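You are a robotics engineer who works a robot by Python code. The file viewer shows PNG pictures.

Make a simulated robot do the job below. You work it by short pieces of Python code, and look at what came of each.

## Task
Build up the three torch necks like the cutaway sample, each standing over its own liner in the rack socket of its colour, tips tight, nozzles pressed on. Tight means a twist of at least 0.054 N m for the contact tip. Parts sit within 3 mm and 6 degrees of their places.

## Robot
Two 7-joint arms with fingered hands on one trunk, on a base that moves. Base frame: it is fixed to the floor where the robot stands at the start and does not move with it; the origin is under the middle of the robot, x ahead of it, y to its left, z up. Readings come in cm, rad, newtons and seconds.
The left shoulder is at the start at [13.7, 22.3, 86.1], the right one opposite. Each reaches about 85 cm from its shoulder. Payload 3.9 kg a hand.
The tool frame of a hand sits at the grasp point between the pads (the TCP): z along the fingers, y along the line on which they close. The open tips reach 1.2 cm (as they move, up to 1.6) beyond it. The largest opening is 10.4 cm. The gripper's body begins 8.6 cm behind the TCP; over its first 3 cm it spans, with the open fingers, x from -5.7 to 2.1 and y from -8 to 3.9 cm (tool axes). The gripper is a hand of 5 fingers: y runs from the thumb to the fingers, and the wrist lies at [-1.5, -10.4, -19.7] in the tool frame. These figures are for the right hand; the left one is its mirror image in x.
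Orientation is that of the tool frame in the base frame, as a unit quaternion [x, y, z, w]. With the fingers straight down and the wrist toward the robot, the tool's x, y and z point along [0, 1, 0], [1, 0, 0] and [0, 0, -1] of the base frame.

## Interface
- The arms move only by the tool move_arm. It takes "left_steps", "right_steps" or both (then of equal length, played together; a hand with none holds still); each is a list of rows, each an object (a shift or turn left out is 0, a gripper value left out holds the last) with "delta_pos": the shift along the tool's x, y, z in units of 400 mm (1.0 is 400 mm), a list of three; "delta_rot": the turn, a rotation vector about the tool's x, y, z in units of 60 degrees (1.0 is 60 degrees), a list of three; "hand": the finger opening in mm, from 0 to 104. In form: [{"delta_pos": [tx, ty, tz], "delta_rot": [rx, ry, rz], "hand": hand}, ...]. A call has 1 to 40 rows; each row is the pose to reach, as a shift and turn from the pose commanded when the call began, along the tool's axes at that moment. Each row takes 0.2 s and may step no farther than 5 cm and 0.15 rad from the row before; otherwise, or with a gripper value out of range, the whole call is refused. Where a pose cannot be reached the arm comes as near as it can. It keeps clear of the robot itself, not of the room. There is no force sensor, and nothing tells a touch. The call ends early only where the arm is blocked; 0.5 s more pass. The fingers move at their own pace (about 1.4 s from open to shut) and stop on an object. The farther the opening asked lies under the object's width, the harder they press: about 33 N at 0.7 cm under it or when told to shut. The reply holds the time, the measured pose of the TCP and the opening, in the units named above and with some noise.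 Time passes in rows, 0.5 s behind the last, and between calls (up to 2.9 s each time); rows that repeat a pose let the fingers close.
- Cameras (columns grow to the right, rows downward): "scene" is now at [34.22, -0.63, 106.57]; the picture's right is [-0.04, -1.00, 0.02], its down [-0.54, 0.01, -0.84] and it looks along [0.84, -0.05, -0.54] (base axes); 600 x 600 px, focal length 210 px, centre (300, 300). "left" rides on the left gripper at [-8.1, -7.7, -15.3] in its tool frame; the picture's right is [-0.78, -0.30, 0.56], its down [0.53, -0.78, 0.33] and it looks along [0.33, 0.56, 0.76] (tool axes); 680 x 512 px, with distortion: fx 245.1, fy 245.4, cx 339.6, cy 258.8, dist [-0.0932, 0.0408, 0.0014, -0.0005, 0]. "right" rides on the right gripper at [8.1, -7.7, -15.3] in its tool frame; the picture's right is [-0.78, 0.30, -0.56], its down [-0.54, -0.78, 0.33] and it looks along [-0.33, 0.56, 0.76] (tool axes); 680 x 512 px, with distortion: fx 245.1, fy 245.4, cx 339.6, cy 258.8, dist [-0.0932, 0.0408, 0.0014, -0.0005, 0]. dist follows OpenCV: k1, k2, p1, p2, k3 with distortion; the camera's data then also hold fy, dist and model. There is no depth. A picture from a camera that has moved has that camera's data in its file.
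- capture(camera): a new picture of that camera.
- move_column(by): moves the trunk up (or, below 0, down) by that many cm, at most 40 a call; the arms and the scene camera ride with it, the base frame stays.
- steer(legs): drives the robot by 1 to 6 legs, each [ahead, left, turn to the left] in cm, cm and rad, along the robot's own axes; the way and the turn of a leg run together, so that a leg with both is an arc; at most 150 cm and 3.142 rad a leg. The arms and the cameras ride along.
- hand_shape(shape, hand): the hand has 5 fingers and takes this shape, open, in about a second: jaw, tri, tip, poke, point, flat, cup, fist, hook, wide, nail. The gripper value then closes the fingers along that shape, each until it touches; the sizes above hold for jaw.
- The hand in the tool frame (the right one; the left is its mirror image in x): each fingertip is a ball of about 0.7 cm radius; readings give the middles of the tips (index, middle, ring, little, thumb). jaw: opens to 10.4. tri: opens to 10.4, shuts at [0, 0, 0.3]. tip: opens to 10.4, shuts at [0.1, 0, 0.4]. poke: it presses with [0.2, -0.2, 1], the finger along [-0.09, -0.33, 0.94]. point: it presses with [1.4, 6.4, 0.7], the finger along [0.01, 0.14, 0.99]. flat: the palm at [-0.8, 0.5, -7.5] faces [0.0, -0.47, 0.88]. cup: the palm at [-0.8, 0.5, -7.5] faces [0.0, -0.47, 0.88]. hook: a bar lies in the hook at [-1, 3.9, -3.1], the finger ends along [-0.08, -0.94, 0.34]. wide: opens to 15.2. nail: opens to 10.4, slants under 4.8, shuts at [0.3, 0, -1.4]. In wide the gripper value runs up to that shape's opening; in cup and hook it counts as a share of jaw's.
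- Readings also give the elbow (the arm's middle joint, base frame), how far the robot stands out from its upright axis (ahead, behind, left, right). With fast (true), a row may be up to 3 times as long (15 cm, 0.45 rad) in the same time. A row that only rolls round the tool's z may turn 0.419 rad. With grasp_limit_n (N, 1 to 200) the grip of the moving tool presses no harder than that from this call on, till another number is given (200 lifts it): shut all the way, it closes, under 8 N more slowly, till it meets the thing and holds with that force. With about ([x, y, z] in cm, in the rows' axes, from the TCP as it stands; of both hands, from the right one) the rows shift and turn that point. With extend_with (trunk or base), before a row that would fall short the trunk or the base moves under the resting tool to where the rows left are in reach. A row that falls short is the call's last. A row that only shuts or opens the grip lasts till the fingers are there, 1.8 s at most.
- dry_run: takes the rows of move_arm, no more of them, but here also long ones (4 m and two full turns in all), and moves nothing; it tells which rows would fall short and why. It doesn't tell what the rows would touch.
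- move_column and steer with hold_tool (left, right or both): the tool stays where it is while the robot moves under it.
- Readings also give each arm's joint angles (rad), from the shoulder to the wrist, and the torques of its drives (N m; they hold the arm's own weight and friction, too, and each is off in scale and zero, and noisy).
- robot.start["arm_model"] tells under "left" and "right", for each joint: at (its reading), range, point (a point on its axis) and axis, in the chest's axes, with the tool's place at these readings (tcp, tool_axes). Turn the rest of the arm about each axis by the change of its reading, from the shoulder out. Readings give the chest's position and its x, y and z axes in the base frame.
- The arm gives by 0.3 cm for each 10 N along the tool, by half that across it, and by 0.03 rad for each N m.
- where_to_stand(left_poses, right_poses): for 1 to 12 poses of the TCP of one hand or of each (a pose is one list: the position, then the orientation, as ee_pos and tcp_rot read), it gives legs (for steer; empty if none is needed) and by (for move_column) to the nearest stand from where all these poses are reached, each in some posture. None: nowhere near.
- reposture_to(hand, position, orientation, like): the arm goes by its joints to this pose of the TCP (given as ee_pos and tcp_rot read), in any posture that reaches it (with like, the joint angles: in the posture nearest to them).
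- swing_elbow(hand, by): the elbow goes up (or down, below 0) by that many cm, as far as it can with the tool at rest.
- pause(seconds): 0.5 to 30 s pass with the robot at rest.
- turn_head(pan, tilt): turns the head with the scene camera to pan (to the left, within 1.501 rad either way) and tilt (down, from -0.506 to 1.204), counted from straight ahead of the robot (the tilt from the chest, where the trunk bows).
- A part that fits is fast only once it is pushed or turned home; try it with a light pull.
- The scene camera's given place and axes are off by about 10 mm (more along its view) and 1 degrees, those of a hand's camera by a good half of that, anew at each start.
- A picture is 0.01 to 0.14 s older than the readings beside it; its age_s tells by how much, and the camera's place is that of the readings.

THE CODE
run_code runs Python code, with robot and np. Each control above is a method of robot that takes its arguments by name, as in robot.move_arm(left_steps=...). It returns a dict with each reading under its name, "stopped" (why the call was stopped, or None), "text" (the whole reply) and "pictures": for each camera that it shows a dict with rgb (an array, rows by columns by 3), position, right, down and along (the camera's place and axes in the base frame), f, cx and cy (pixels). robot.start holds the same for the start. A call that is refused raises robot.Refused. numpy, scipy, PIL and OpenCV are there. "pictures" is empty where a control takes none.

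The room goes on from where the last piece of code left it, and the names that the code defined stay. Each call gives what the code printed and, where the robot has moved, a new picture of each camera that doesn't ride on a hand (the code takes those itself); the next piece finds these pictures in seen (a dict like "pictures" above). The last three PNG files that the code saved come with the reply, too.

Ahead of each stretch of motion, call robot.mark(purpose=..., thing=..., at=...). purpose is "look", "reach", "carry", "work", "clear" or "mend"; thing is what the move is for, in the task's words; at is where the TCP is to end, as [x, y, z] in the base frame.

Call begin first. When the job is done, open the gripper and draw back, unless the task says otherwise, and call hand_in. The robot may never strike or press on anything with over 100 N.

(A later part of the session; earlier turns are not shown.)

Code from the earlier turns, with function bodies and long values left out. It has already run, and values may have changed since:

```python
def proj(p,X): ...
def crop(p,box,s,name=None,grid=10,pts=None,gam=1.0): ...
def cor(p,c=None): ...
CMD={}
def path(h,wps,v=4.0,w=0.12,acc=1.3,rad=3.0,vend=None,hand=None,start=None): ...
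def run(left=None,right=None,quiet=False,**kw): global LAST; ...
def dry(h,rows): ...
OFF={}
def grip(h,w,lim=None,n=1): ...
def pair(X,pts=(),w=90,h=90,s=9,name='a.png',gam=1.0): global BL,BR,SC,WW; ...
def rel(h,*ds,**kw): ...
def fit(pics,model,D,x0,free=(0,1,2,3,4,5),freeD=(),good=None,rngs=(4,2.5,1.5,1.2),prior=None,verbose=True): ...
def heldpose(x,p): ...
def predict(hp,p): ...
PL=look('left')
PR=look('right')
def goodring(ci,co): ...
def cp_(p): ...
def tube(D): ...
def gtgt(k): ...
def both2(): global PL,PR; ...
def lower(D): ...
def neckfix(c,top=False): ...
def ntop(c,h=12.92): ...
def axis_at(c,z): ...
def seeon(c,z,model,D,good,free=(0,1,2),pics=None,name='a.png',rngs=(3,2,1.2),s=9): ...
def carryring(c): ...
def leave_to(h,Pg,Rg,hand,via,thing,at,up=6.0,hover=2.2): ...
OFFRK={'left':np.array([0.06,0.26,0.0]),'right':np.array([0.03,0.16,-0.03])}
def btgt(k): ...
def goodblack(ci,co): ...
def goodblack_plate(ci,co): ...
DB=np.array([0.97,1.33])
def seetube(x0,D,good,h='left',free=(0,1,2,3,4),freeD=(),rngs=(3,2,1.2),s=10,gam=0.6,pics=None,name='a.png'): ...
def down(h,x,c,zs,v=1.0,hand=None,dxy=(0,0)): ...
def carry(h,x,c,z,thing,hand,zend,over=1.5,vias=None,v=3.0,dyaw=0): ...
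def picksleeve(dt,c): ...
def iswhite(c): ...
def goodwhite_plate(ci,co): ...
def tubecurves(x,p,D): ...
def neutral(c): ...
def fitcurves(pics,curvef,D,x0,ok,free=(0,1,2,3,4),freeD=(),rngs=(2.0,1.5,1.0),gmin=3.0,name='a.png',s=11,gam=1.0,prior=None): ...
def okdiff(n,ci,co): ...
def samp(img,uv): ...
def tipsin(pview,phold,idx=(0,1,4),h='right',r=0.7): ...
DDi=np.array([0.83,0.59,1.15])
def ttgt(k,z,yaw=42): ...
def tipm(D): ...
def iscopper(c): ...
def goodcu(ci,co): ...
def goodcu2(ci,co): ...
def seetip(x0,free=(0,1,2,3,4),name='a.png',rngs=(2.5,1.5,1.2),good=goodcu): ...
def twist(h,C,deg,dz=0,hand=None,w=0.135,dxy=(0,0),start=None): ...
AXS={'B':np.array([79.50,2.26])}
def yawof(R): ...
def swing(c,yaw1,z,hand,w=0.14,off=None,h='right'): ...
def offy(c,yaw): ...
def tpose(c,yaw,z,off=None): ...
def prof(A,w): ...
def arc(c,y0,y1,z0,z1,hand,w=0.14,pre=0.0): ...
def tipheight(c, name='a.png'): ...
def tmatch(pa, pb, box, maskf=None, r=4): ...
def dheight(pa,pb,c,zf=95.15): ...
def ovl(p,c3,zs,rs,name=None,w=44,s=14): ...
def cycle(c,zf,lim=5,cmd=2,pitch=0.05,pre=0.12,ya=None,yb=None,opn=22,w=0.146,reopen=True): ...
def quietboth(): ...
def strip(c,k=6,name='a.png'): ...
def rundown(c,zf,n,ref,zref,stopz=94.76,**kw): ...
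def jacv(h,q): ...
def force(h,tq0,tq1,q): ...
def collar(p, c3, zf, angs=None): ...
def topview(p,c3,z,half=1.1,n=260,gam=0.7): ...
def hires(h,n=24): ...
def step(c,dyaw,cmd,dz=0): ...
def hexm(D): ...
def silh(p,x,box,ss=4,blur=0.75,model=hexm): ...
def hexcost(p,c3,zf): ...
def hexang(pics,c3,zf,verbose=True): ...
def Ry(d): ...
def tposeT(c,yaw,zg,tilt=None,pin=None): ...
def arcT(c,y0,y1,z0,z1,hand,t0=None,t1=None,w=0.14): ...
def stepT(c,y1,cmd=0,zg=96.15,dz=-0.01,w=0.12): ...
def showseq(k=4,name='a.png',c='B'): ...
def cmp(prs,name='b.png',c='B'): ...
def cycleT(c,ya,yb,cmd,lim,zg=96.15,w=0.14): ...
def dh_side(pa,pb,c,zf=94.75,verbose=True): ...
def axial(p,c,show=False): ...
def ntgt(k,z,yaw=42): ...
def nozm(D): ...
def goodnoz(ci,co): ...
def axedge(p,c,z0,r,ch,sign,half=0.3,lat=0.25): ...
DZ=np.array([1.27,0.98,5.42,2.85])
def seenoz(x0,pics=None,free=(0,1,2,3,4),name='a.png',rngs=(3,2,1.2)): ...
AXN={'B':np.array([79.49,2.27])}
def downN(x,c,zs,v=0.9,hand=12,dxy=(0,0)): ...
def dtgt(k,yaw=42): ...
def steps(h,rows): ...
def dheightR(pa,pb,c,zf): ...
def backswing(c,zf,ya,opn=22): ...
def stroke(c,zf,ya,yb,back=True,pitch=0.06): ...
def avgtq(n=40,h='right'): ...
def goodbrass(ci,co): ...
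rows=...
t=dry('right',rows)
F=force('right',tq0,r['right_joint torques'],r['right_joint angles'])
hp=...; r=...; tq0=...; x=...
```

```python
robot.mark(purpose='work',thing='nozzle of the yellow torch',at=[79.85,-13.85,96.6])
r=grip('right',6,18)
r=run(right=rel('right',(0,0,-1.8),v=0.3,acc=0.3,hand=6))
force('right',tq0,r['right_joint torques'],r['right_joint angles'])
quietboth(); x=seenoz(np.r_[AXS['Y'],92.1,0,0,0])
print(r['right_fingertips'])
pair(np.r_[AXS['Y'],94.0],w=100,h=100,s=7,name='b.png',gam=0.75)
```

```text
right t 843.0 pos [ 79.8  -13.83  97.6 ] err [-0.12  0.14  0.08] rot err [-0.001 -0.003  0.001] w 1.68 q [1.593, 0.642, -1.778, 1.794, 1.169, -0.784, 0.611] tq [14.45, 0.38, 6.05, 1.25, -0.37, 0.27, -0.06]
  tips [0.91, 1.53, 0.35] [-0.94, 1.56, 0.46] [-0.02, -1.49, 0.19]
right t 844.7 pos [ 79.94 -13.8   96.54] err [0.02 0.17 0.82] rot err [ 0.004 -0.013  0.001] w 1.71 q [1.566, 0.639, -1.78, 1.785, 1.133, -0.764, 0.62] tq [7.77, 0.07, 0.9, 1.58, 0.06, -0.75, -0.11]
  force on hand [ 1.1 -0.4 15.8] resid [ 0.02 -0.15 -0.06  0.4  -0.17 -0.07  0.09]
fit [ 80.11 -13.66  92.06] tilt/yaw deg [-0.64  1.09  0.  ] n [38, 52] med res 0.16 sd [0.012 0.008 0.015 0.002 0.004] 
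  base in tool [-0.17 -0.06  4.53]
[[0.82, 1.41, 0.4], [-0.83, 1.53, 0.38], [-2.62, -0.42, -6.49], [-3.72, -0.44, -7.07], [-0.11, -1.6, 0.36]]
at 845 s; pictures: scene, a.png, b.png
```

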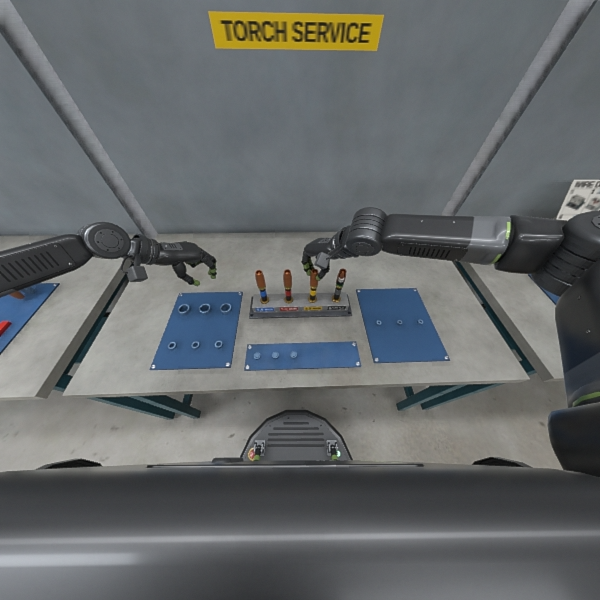

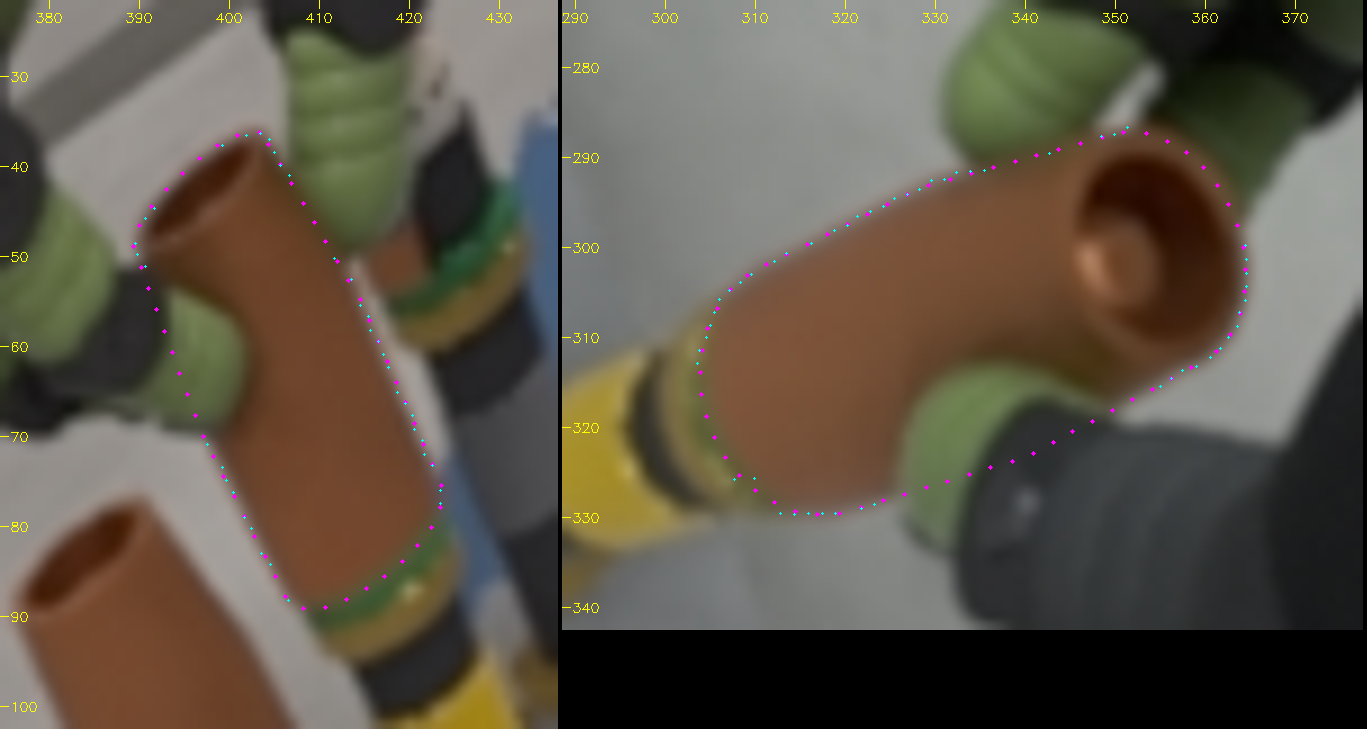

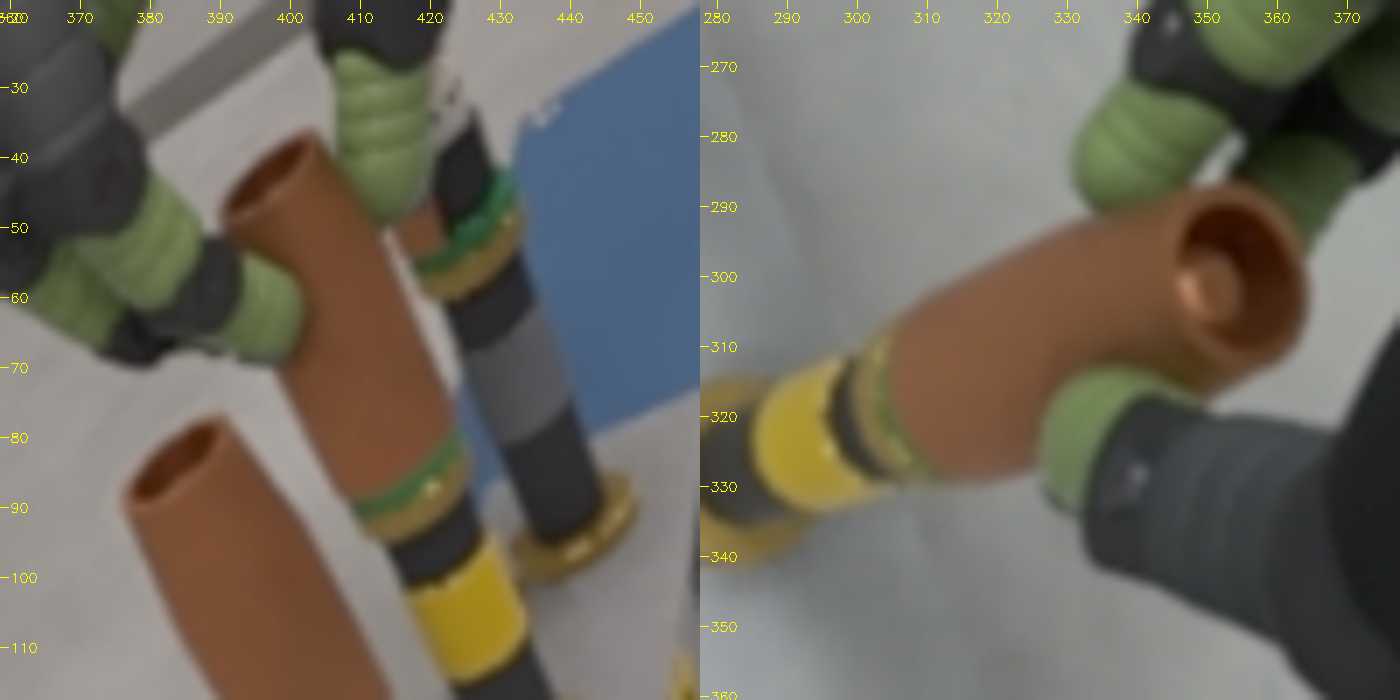

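```python
robot.mark(purpose='clear',thing='nozzle of the yellow torch',at=[66,-24,103])
rows=rel('right',(0,0,0.82),v=0.4,acc=0.3,hand=6); rows+=[rows[-1][:2]+(35,)]
r=run(right=rows)
quietboth(); xY=seenoz(np.r_[AXS['Y'],92.05,0,0,0],name='c.png')
xR=seenoz(np.r_[AXS['R'],92.05,0,0,0],name='b.png'); xB=seenoz(np.r_[AXS['B'],92.05,0,0,0],name='a.png')
P0,R0=CMD['right']; PL0,RL0=CMD['left']
rr=path('right',[(P0+(0,0,4.2),R0),(np.array([73,-16,103]),42),(np.array([66,-24,103]),42)],v=3,acc=0.8,rad=2.0,hand=35)
rr=[(p,R_,35 if i<4 else 50) for i,(p,R_,_) in enumerate(rr)]
ll=path('left',[(np.array([67,22,100]),RL0)],v=1.6,acc=0.5,hand=50)
print(len(rr),len(ll)); t1=dry('right',rr); t2=dry('left',ll); print(t1,t2)
if t1.startswith('every') and t2.startswith('every') and r['right_width']>3.0:
    r=run(right=rr,left=ll)
```

```text
right t 846.9 pos [ 79.89 -13.84  96.52] err [-0.03  0.13 -0.02] rot err [-0.002 -0.002 -0.   ] w 3.56 q [1.567, 0.639, -1.778, 1.785, 1.145, -0.773, 0.614] tq [16.32, 0.44, 7.29, 1.2, -0.36, 0.62, -0.07]
fit [ 80.11 -13.69  92.06] tilt/yaw deg [-0.47  0.51  0.  ] n [54, 66] med res 0.19 sd [0.013 0.008 0.017 0.002 0.004] 
  base in tool [-0.1   0.09  4.36]
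fit [79.78 -5.72 92.05] tilt/yaw deg [0.19 0.48 0.  ] n [69, 60] med res 0.16 sd [0.009 0.009 0.012 0.003 0.003] 
  base in tool [6.03 5.19 4.5 ]
fit [79.49  2.33 92.02] tilt/yaw deg [ 0.33 -0.13  0.  ] n [65, 69] med res 0.17 sd [0.008 0.011 0.011 0.003 0.003] 
  base in tool [12.2  10.37  4.66]
11 11
every row is in reach
right fingertips at the last pose, as now bent (base frame): [[67.3, -21.7, 102.5], [68.4, -22.9, 102.5], [67.1, -26.3, 108.7], [67.9, -27.2, 109.3], [64.0, -25.7, 102.6]] every row is in reach
left fingertips at the last pose, as now bent (base frame): [[67.7, 19.8, 100.0], [69.1, 21.0, 100.1], [68.1, 24.9, 105.6], [68.8, 25.7, 106.2], [65.6, 24.0, 99.5]]
left t 850.3 pos [ 66.93  22.07 100.08] err [-0.07  0.07  0.08] rot err [0.004 0.001 0.001] w 4.89 q [1.417, 1.569, -1.576, 2.091, 1.892, -0.724, -0.59] tq [7.18, 0.5, 6.92, 0.08, 0.5, 0.89, -0.08]
right t 850.3 pos [ 65.95 -24.11 102.98] err [-0.05 -0.11 -0.02] rot err [ 0.002 -0.001 -0.003] w 4.85 q [1.686, 1.15, -1.71, 2.365, 1.218, -0.949, 0.609] tq [9.88, -0.86, 6.04, 1.03, -0.44, 0.62, -0.06]
at 850 s; pictures: scene, c.png, b.png, a.png
```

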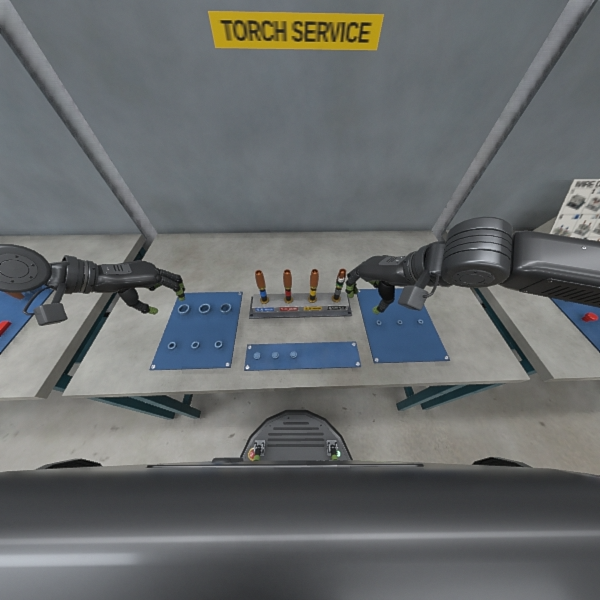

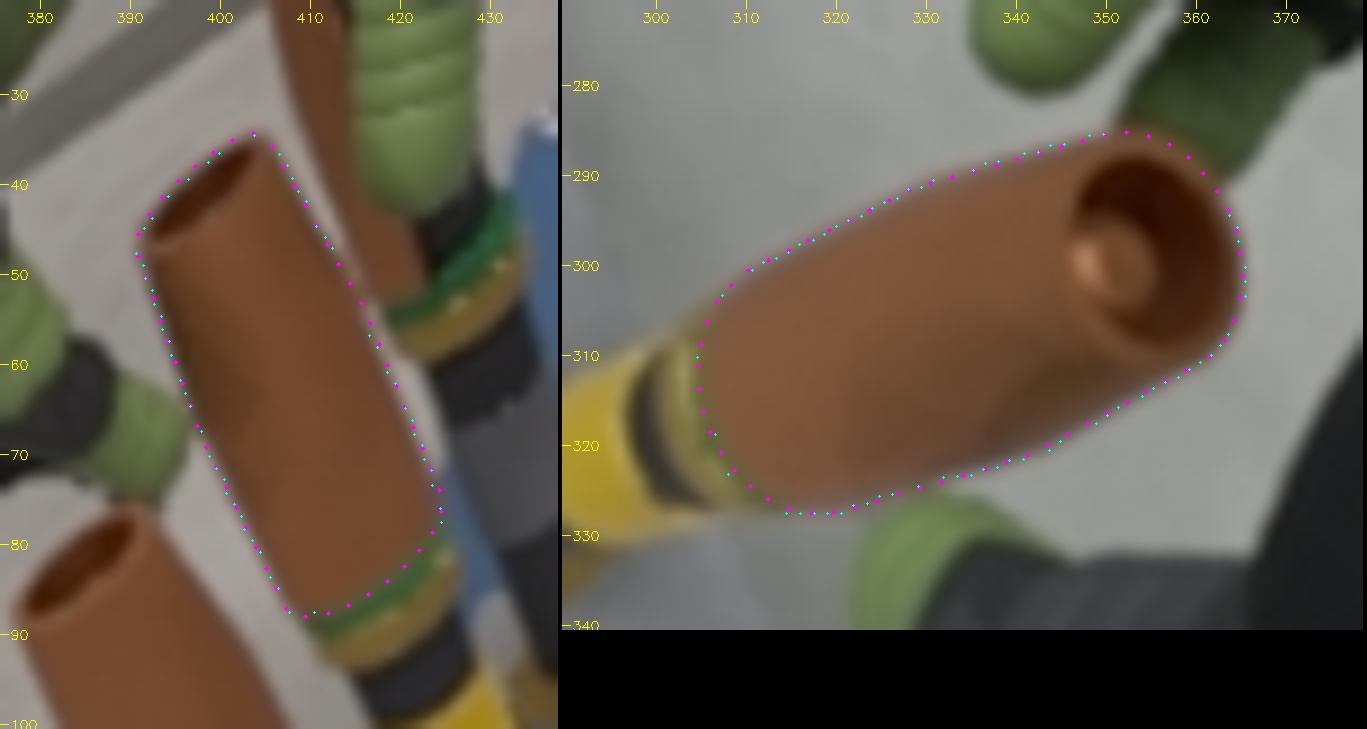

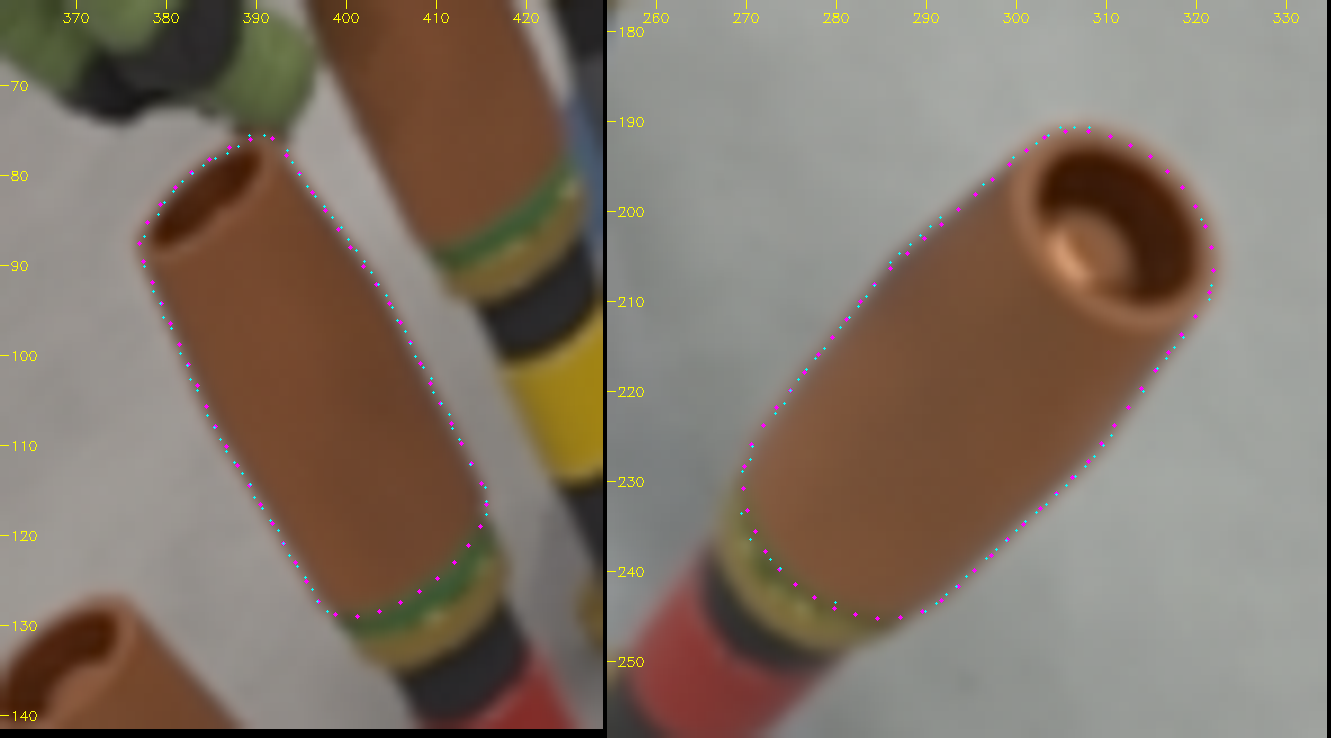

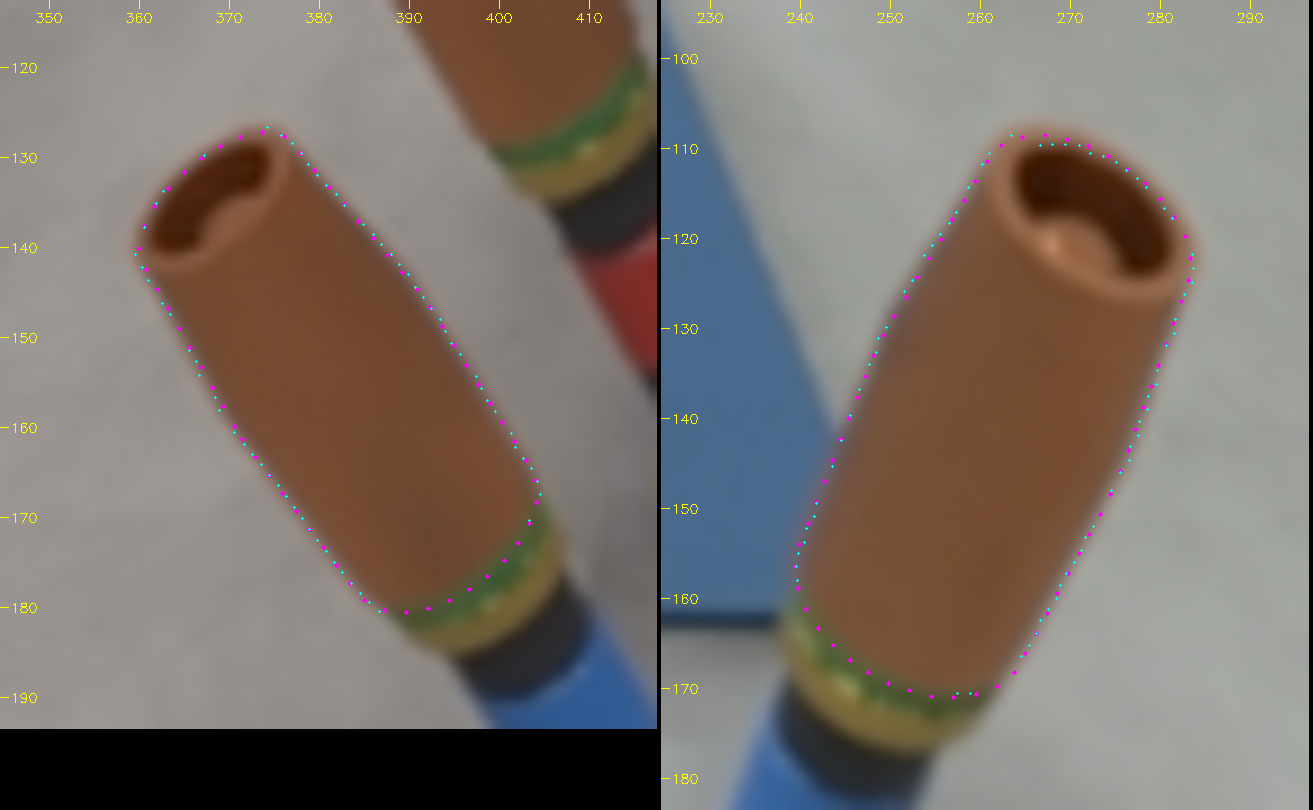

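```python
quietboth()
for c in 'BRY':
    x,D,E=fit([PL,PR],nozm,DZ,np.r_[AXS[c],92.05,0,0,0],free=(0,1,2,3,4),good=goodnoz,rngs=(3,2,1.2))
for c in 'BRYS': print(c,[axedge(p,c,92.05,1.27,(1,-1,0),1,half=0.3,lat=0.4) for p in (PL,PR)])
def around(p,s,name):
    pts=np.array([[x_,y_,z_] for x_ in (75,84) for y_ in (8,-27) for z_ in (81,98.5)]); u=proj(cor(p),pts)
    lo=np.maximum(u.min(0)-5,0); hi=np.minimum(u.max(0)+5,p['rgb'].shape[1::-1]); crop(p,(*lo,*hi),s,name,grid=0,gam=0.8)
around(PL,5,'a.png'); around(PR,4,'b.png')
S_=robot.capture(camera='scene')['pictures']['scene']; crop(S_,(140,250,460,385),4,'c.png',grid=0);
```

```text
fit [79.5   2.35 91.99] tilt/yaw deg [-0.08 -0.07  0.  ] n [53, 41] med res 0.08 sd [0.016 0.015 0.015 0.005 0.005] 
fit [79.81 -5.7  91.99] tilt/yaw deg [0.22 0.51 0.  ] n [47, 47] med res 0.1 sd [0.018 0.016 0.015 0.005 0.006] 
fit [ 80.13 -13.69  91.97] tilt/yaw deg [-0.65  0.23  0.  ] n [48, 52] med res 0.15 sd [0.02  0.015 0.017 0.005 0.006] 
B [np.float64(92.095), np.float64(92.205)]
R [np.float64(92.145), np.float64(92.185)]
Y [np.float64(92.145), np.float64(92.19)]
S [np.float64(92.34), np.float64(92.105)]
at 850 s; pictures: a.png, b.png, c.png
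```

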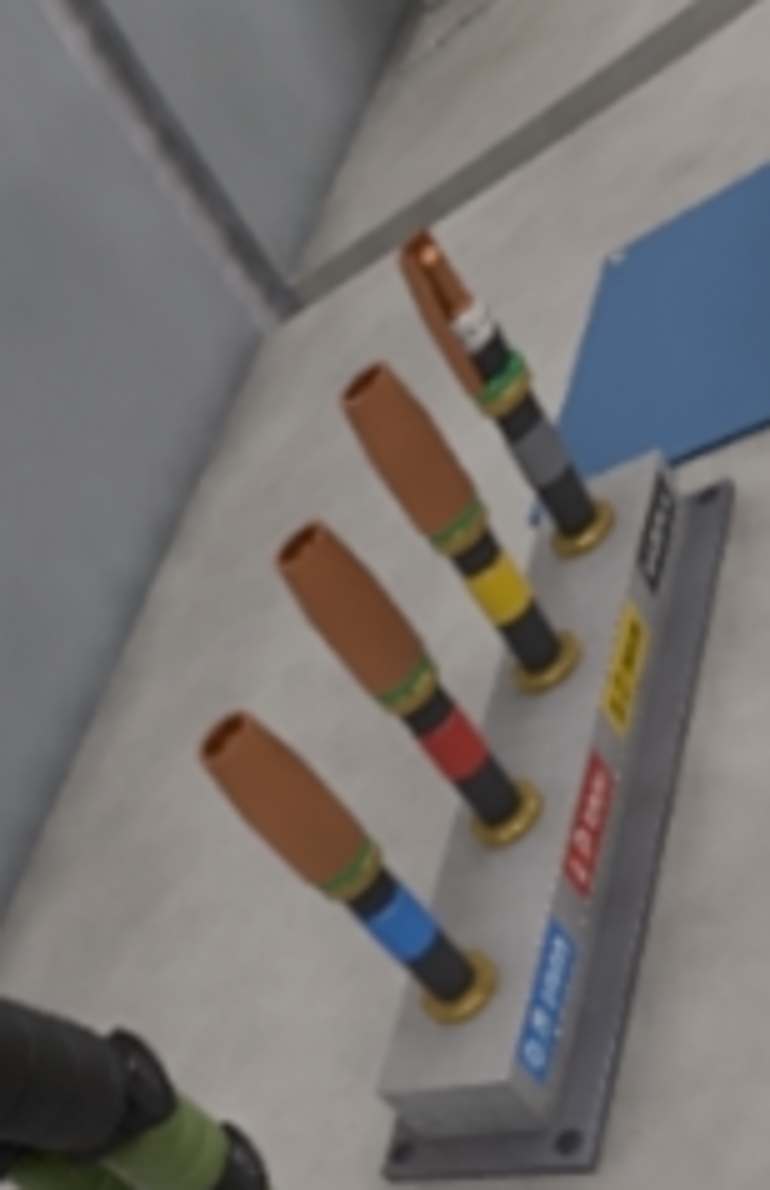

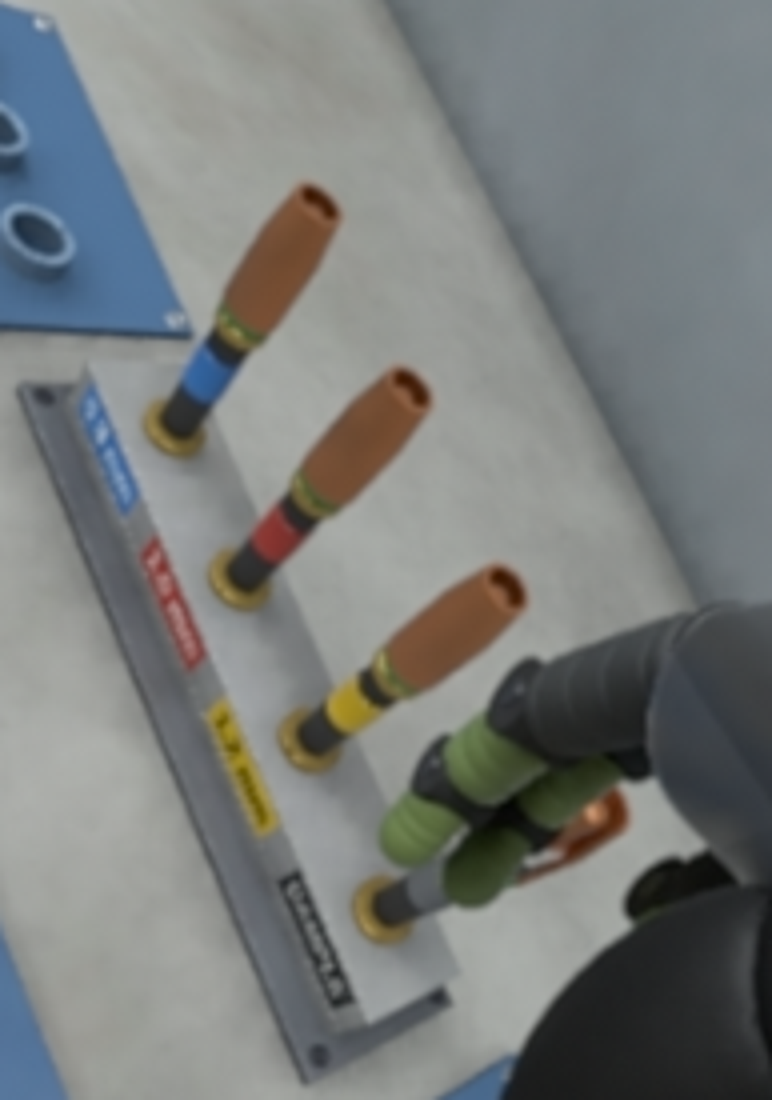

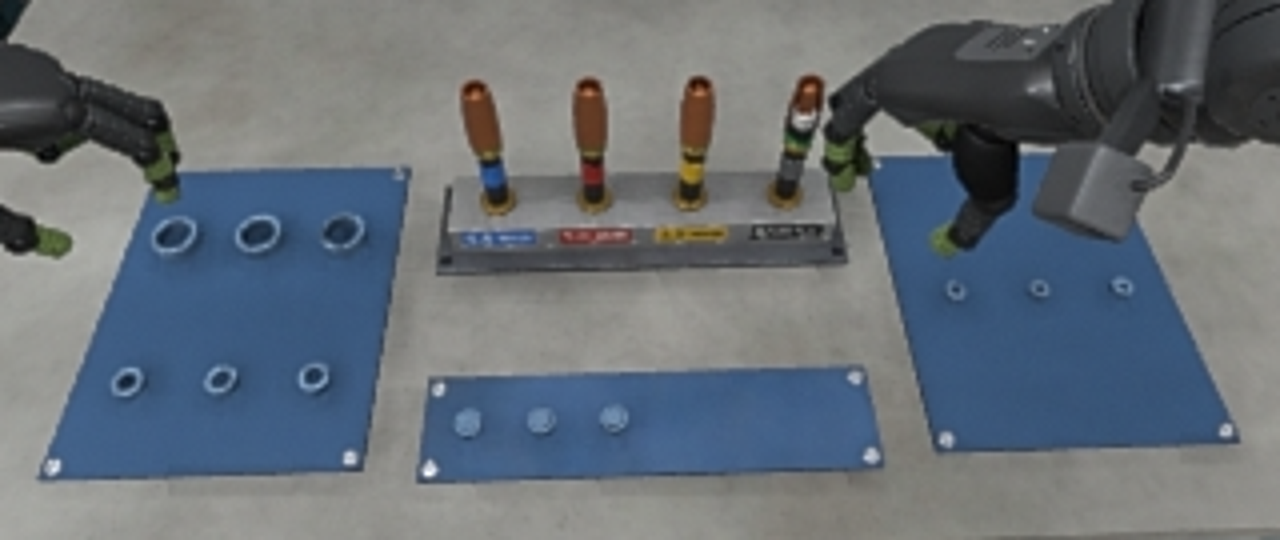

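Request:
hand_in()

```text
Handed in.
```

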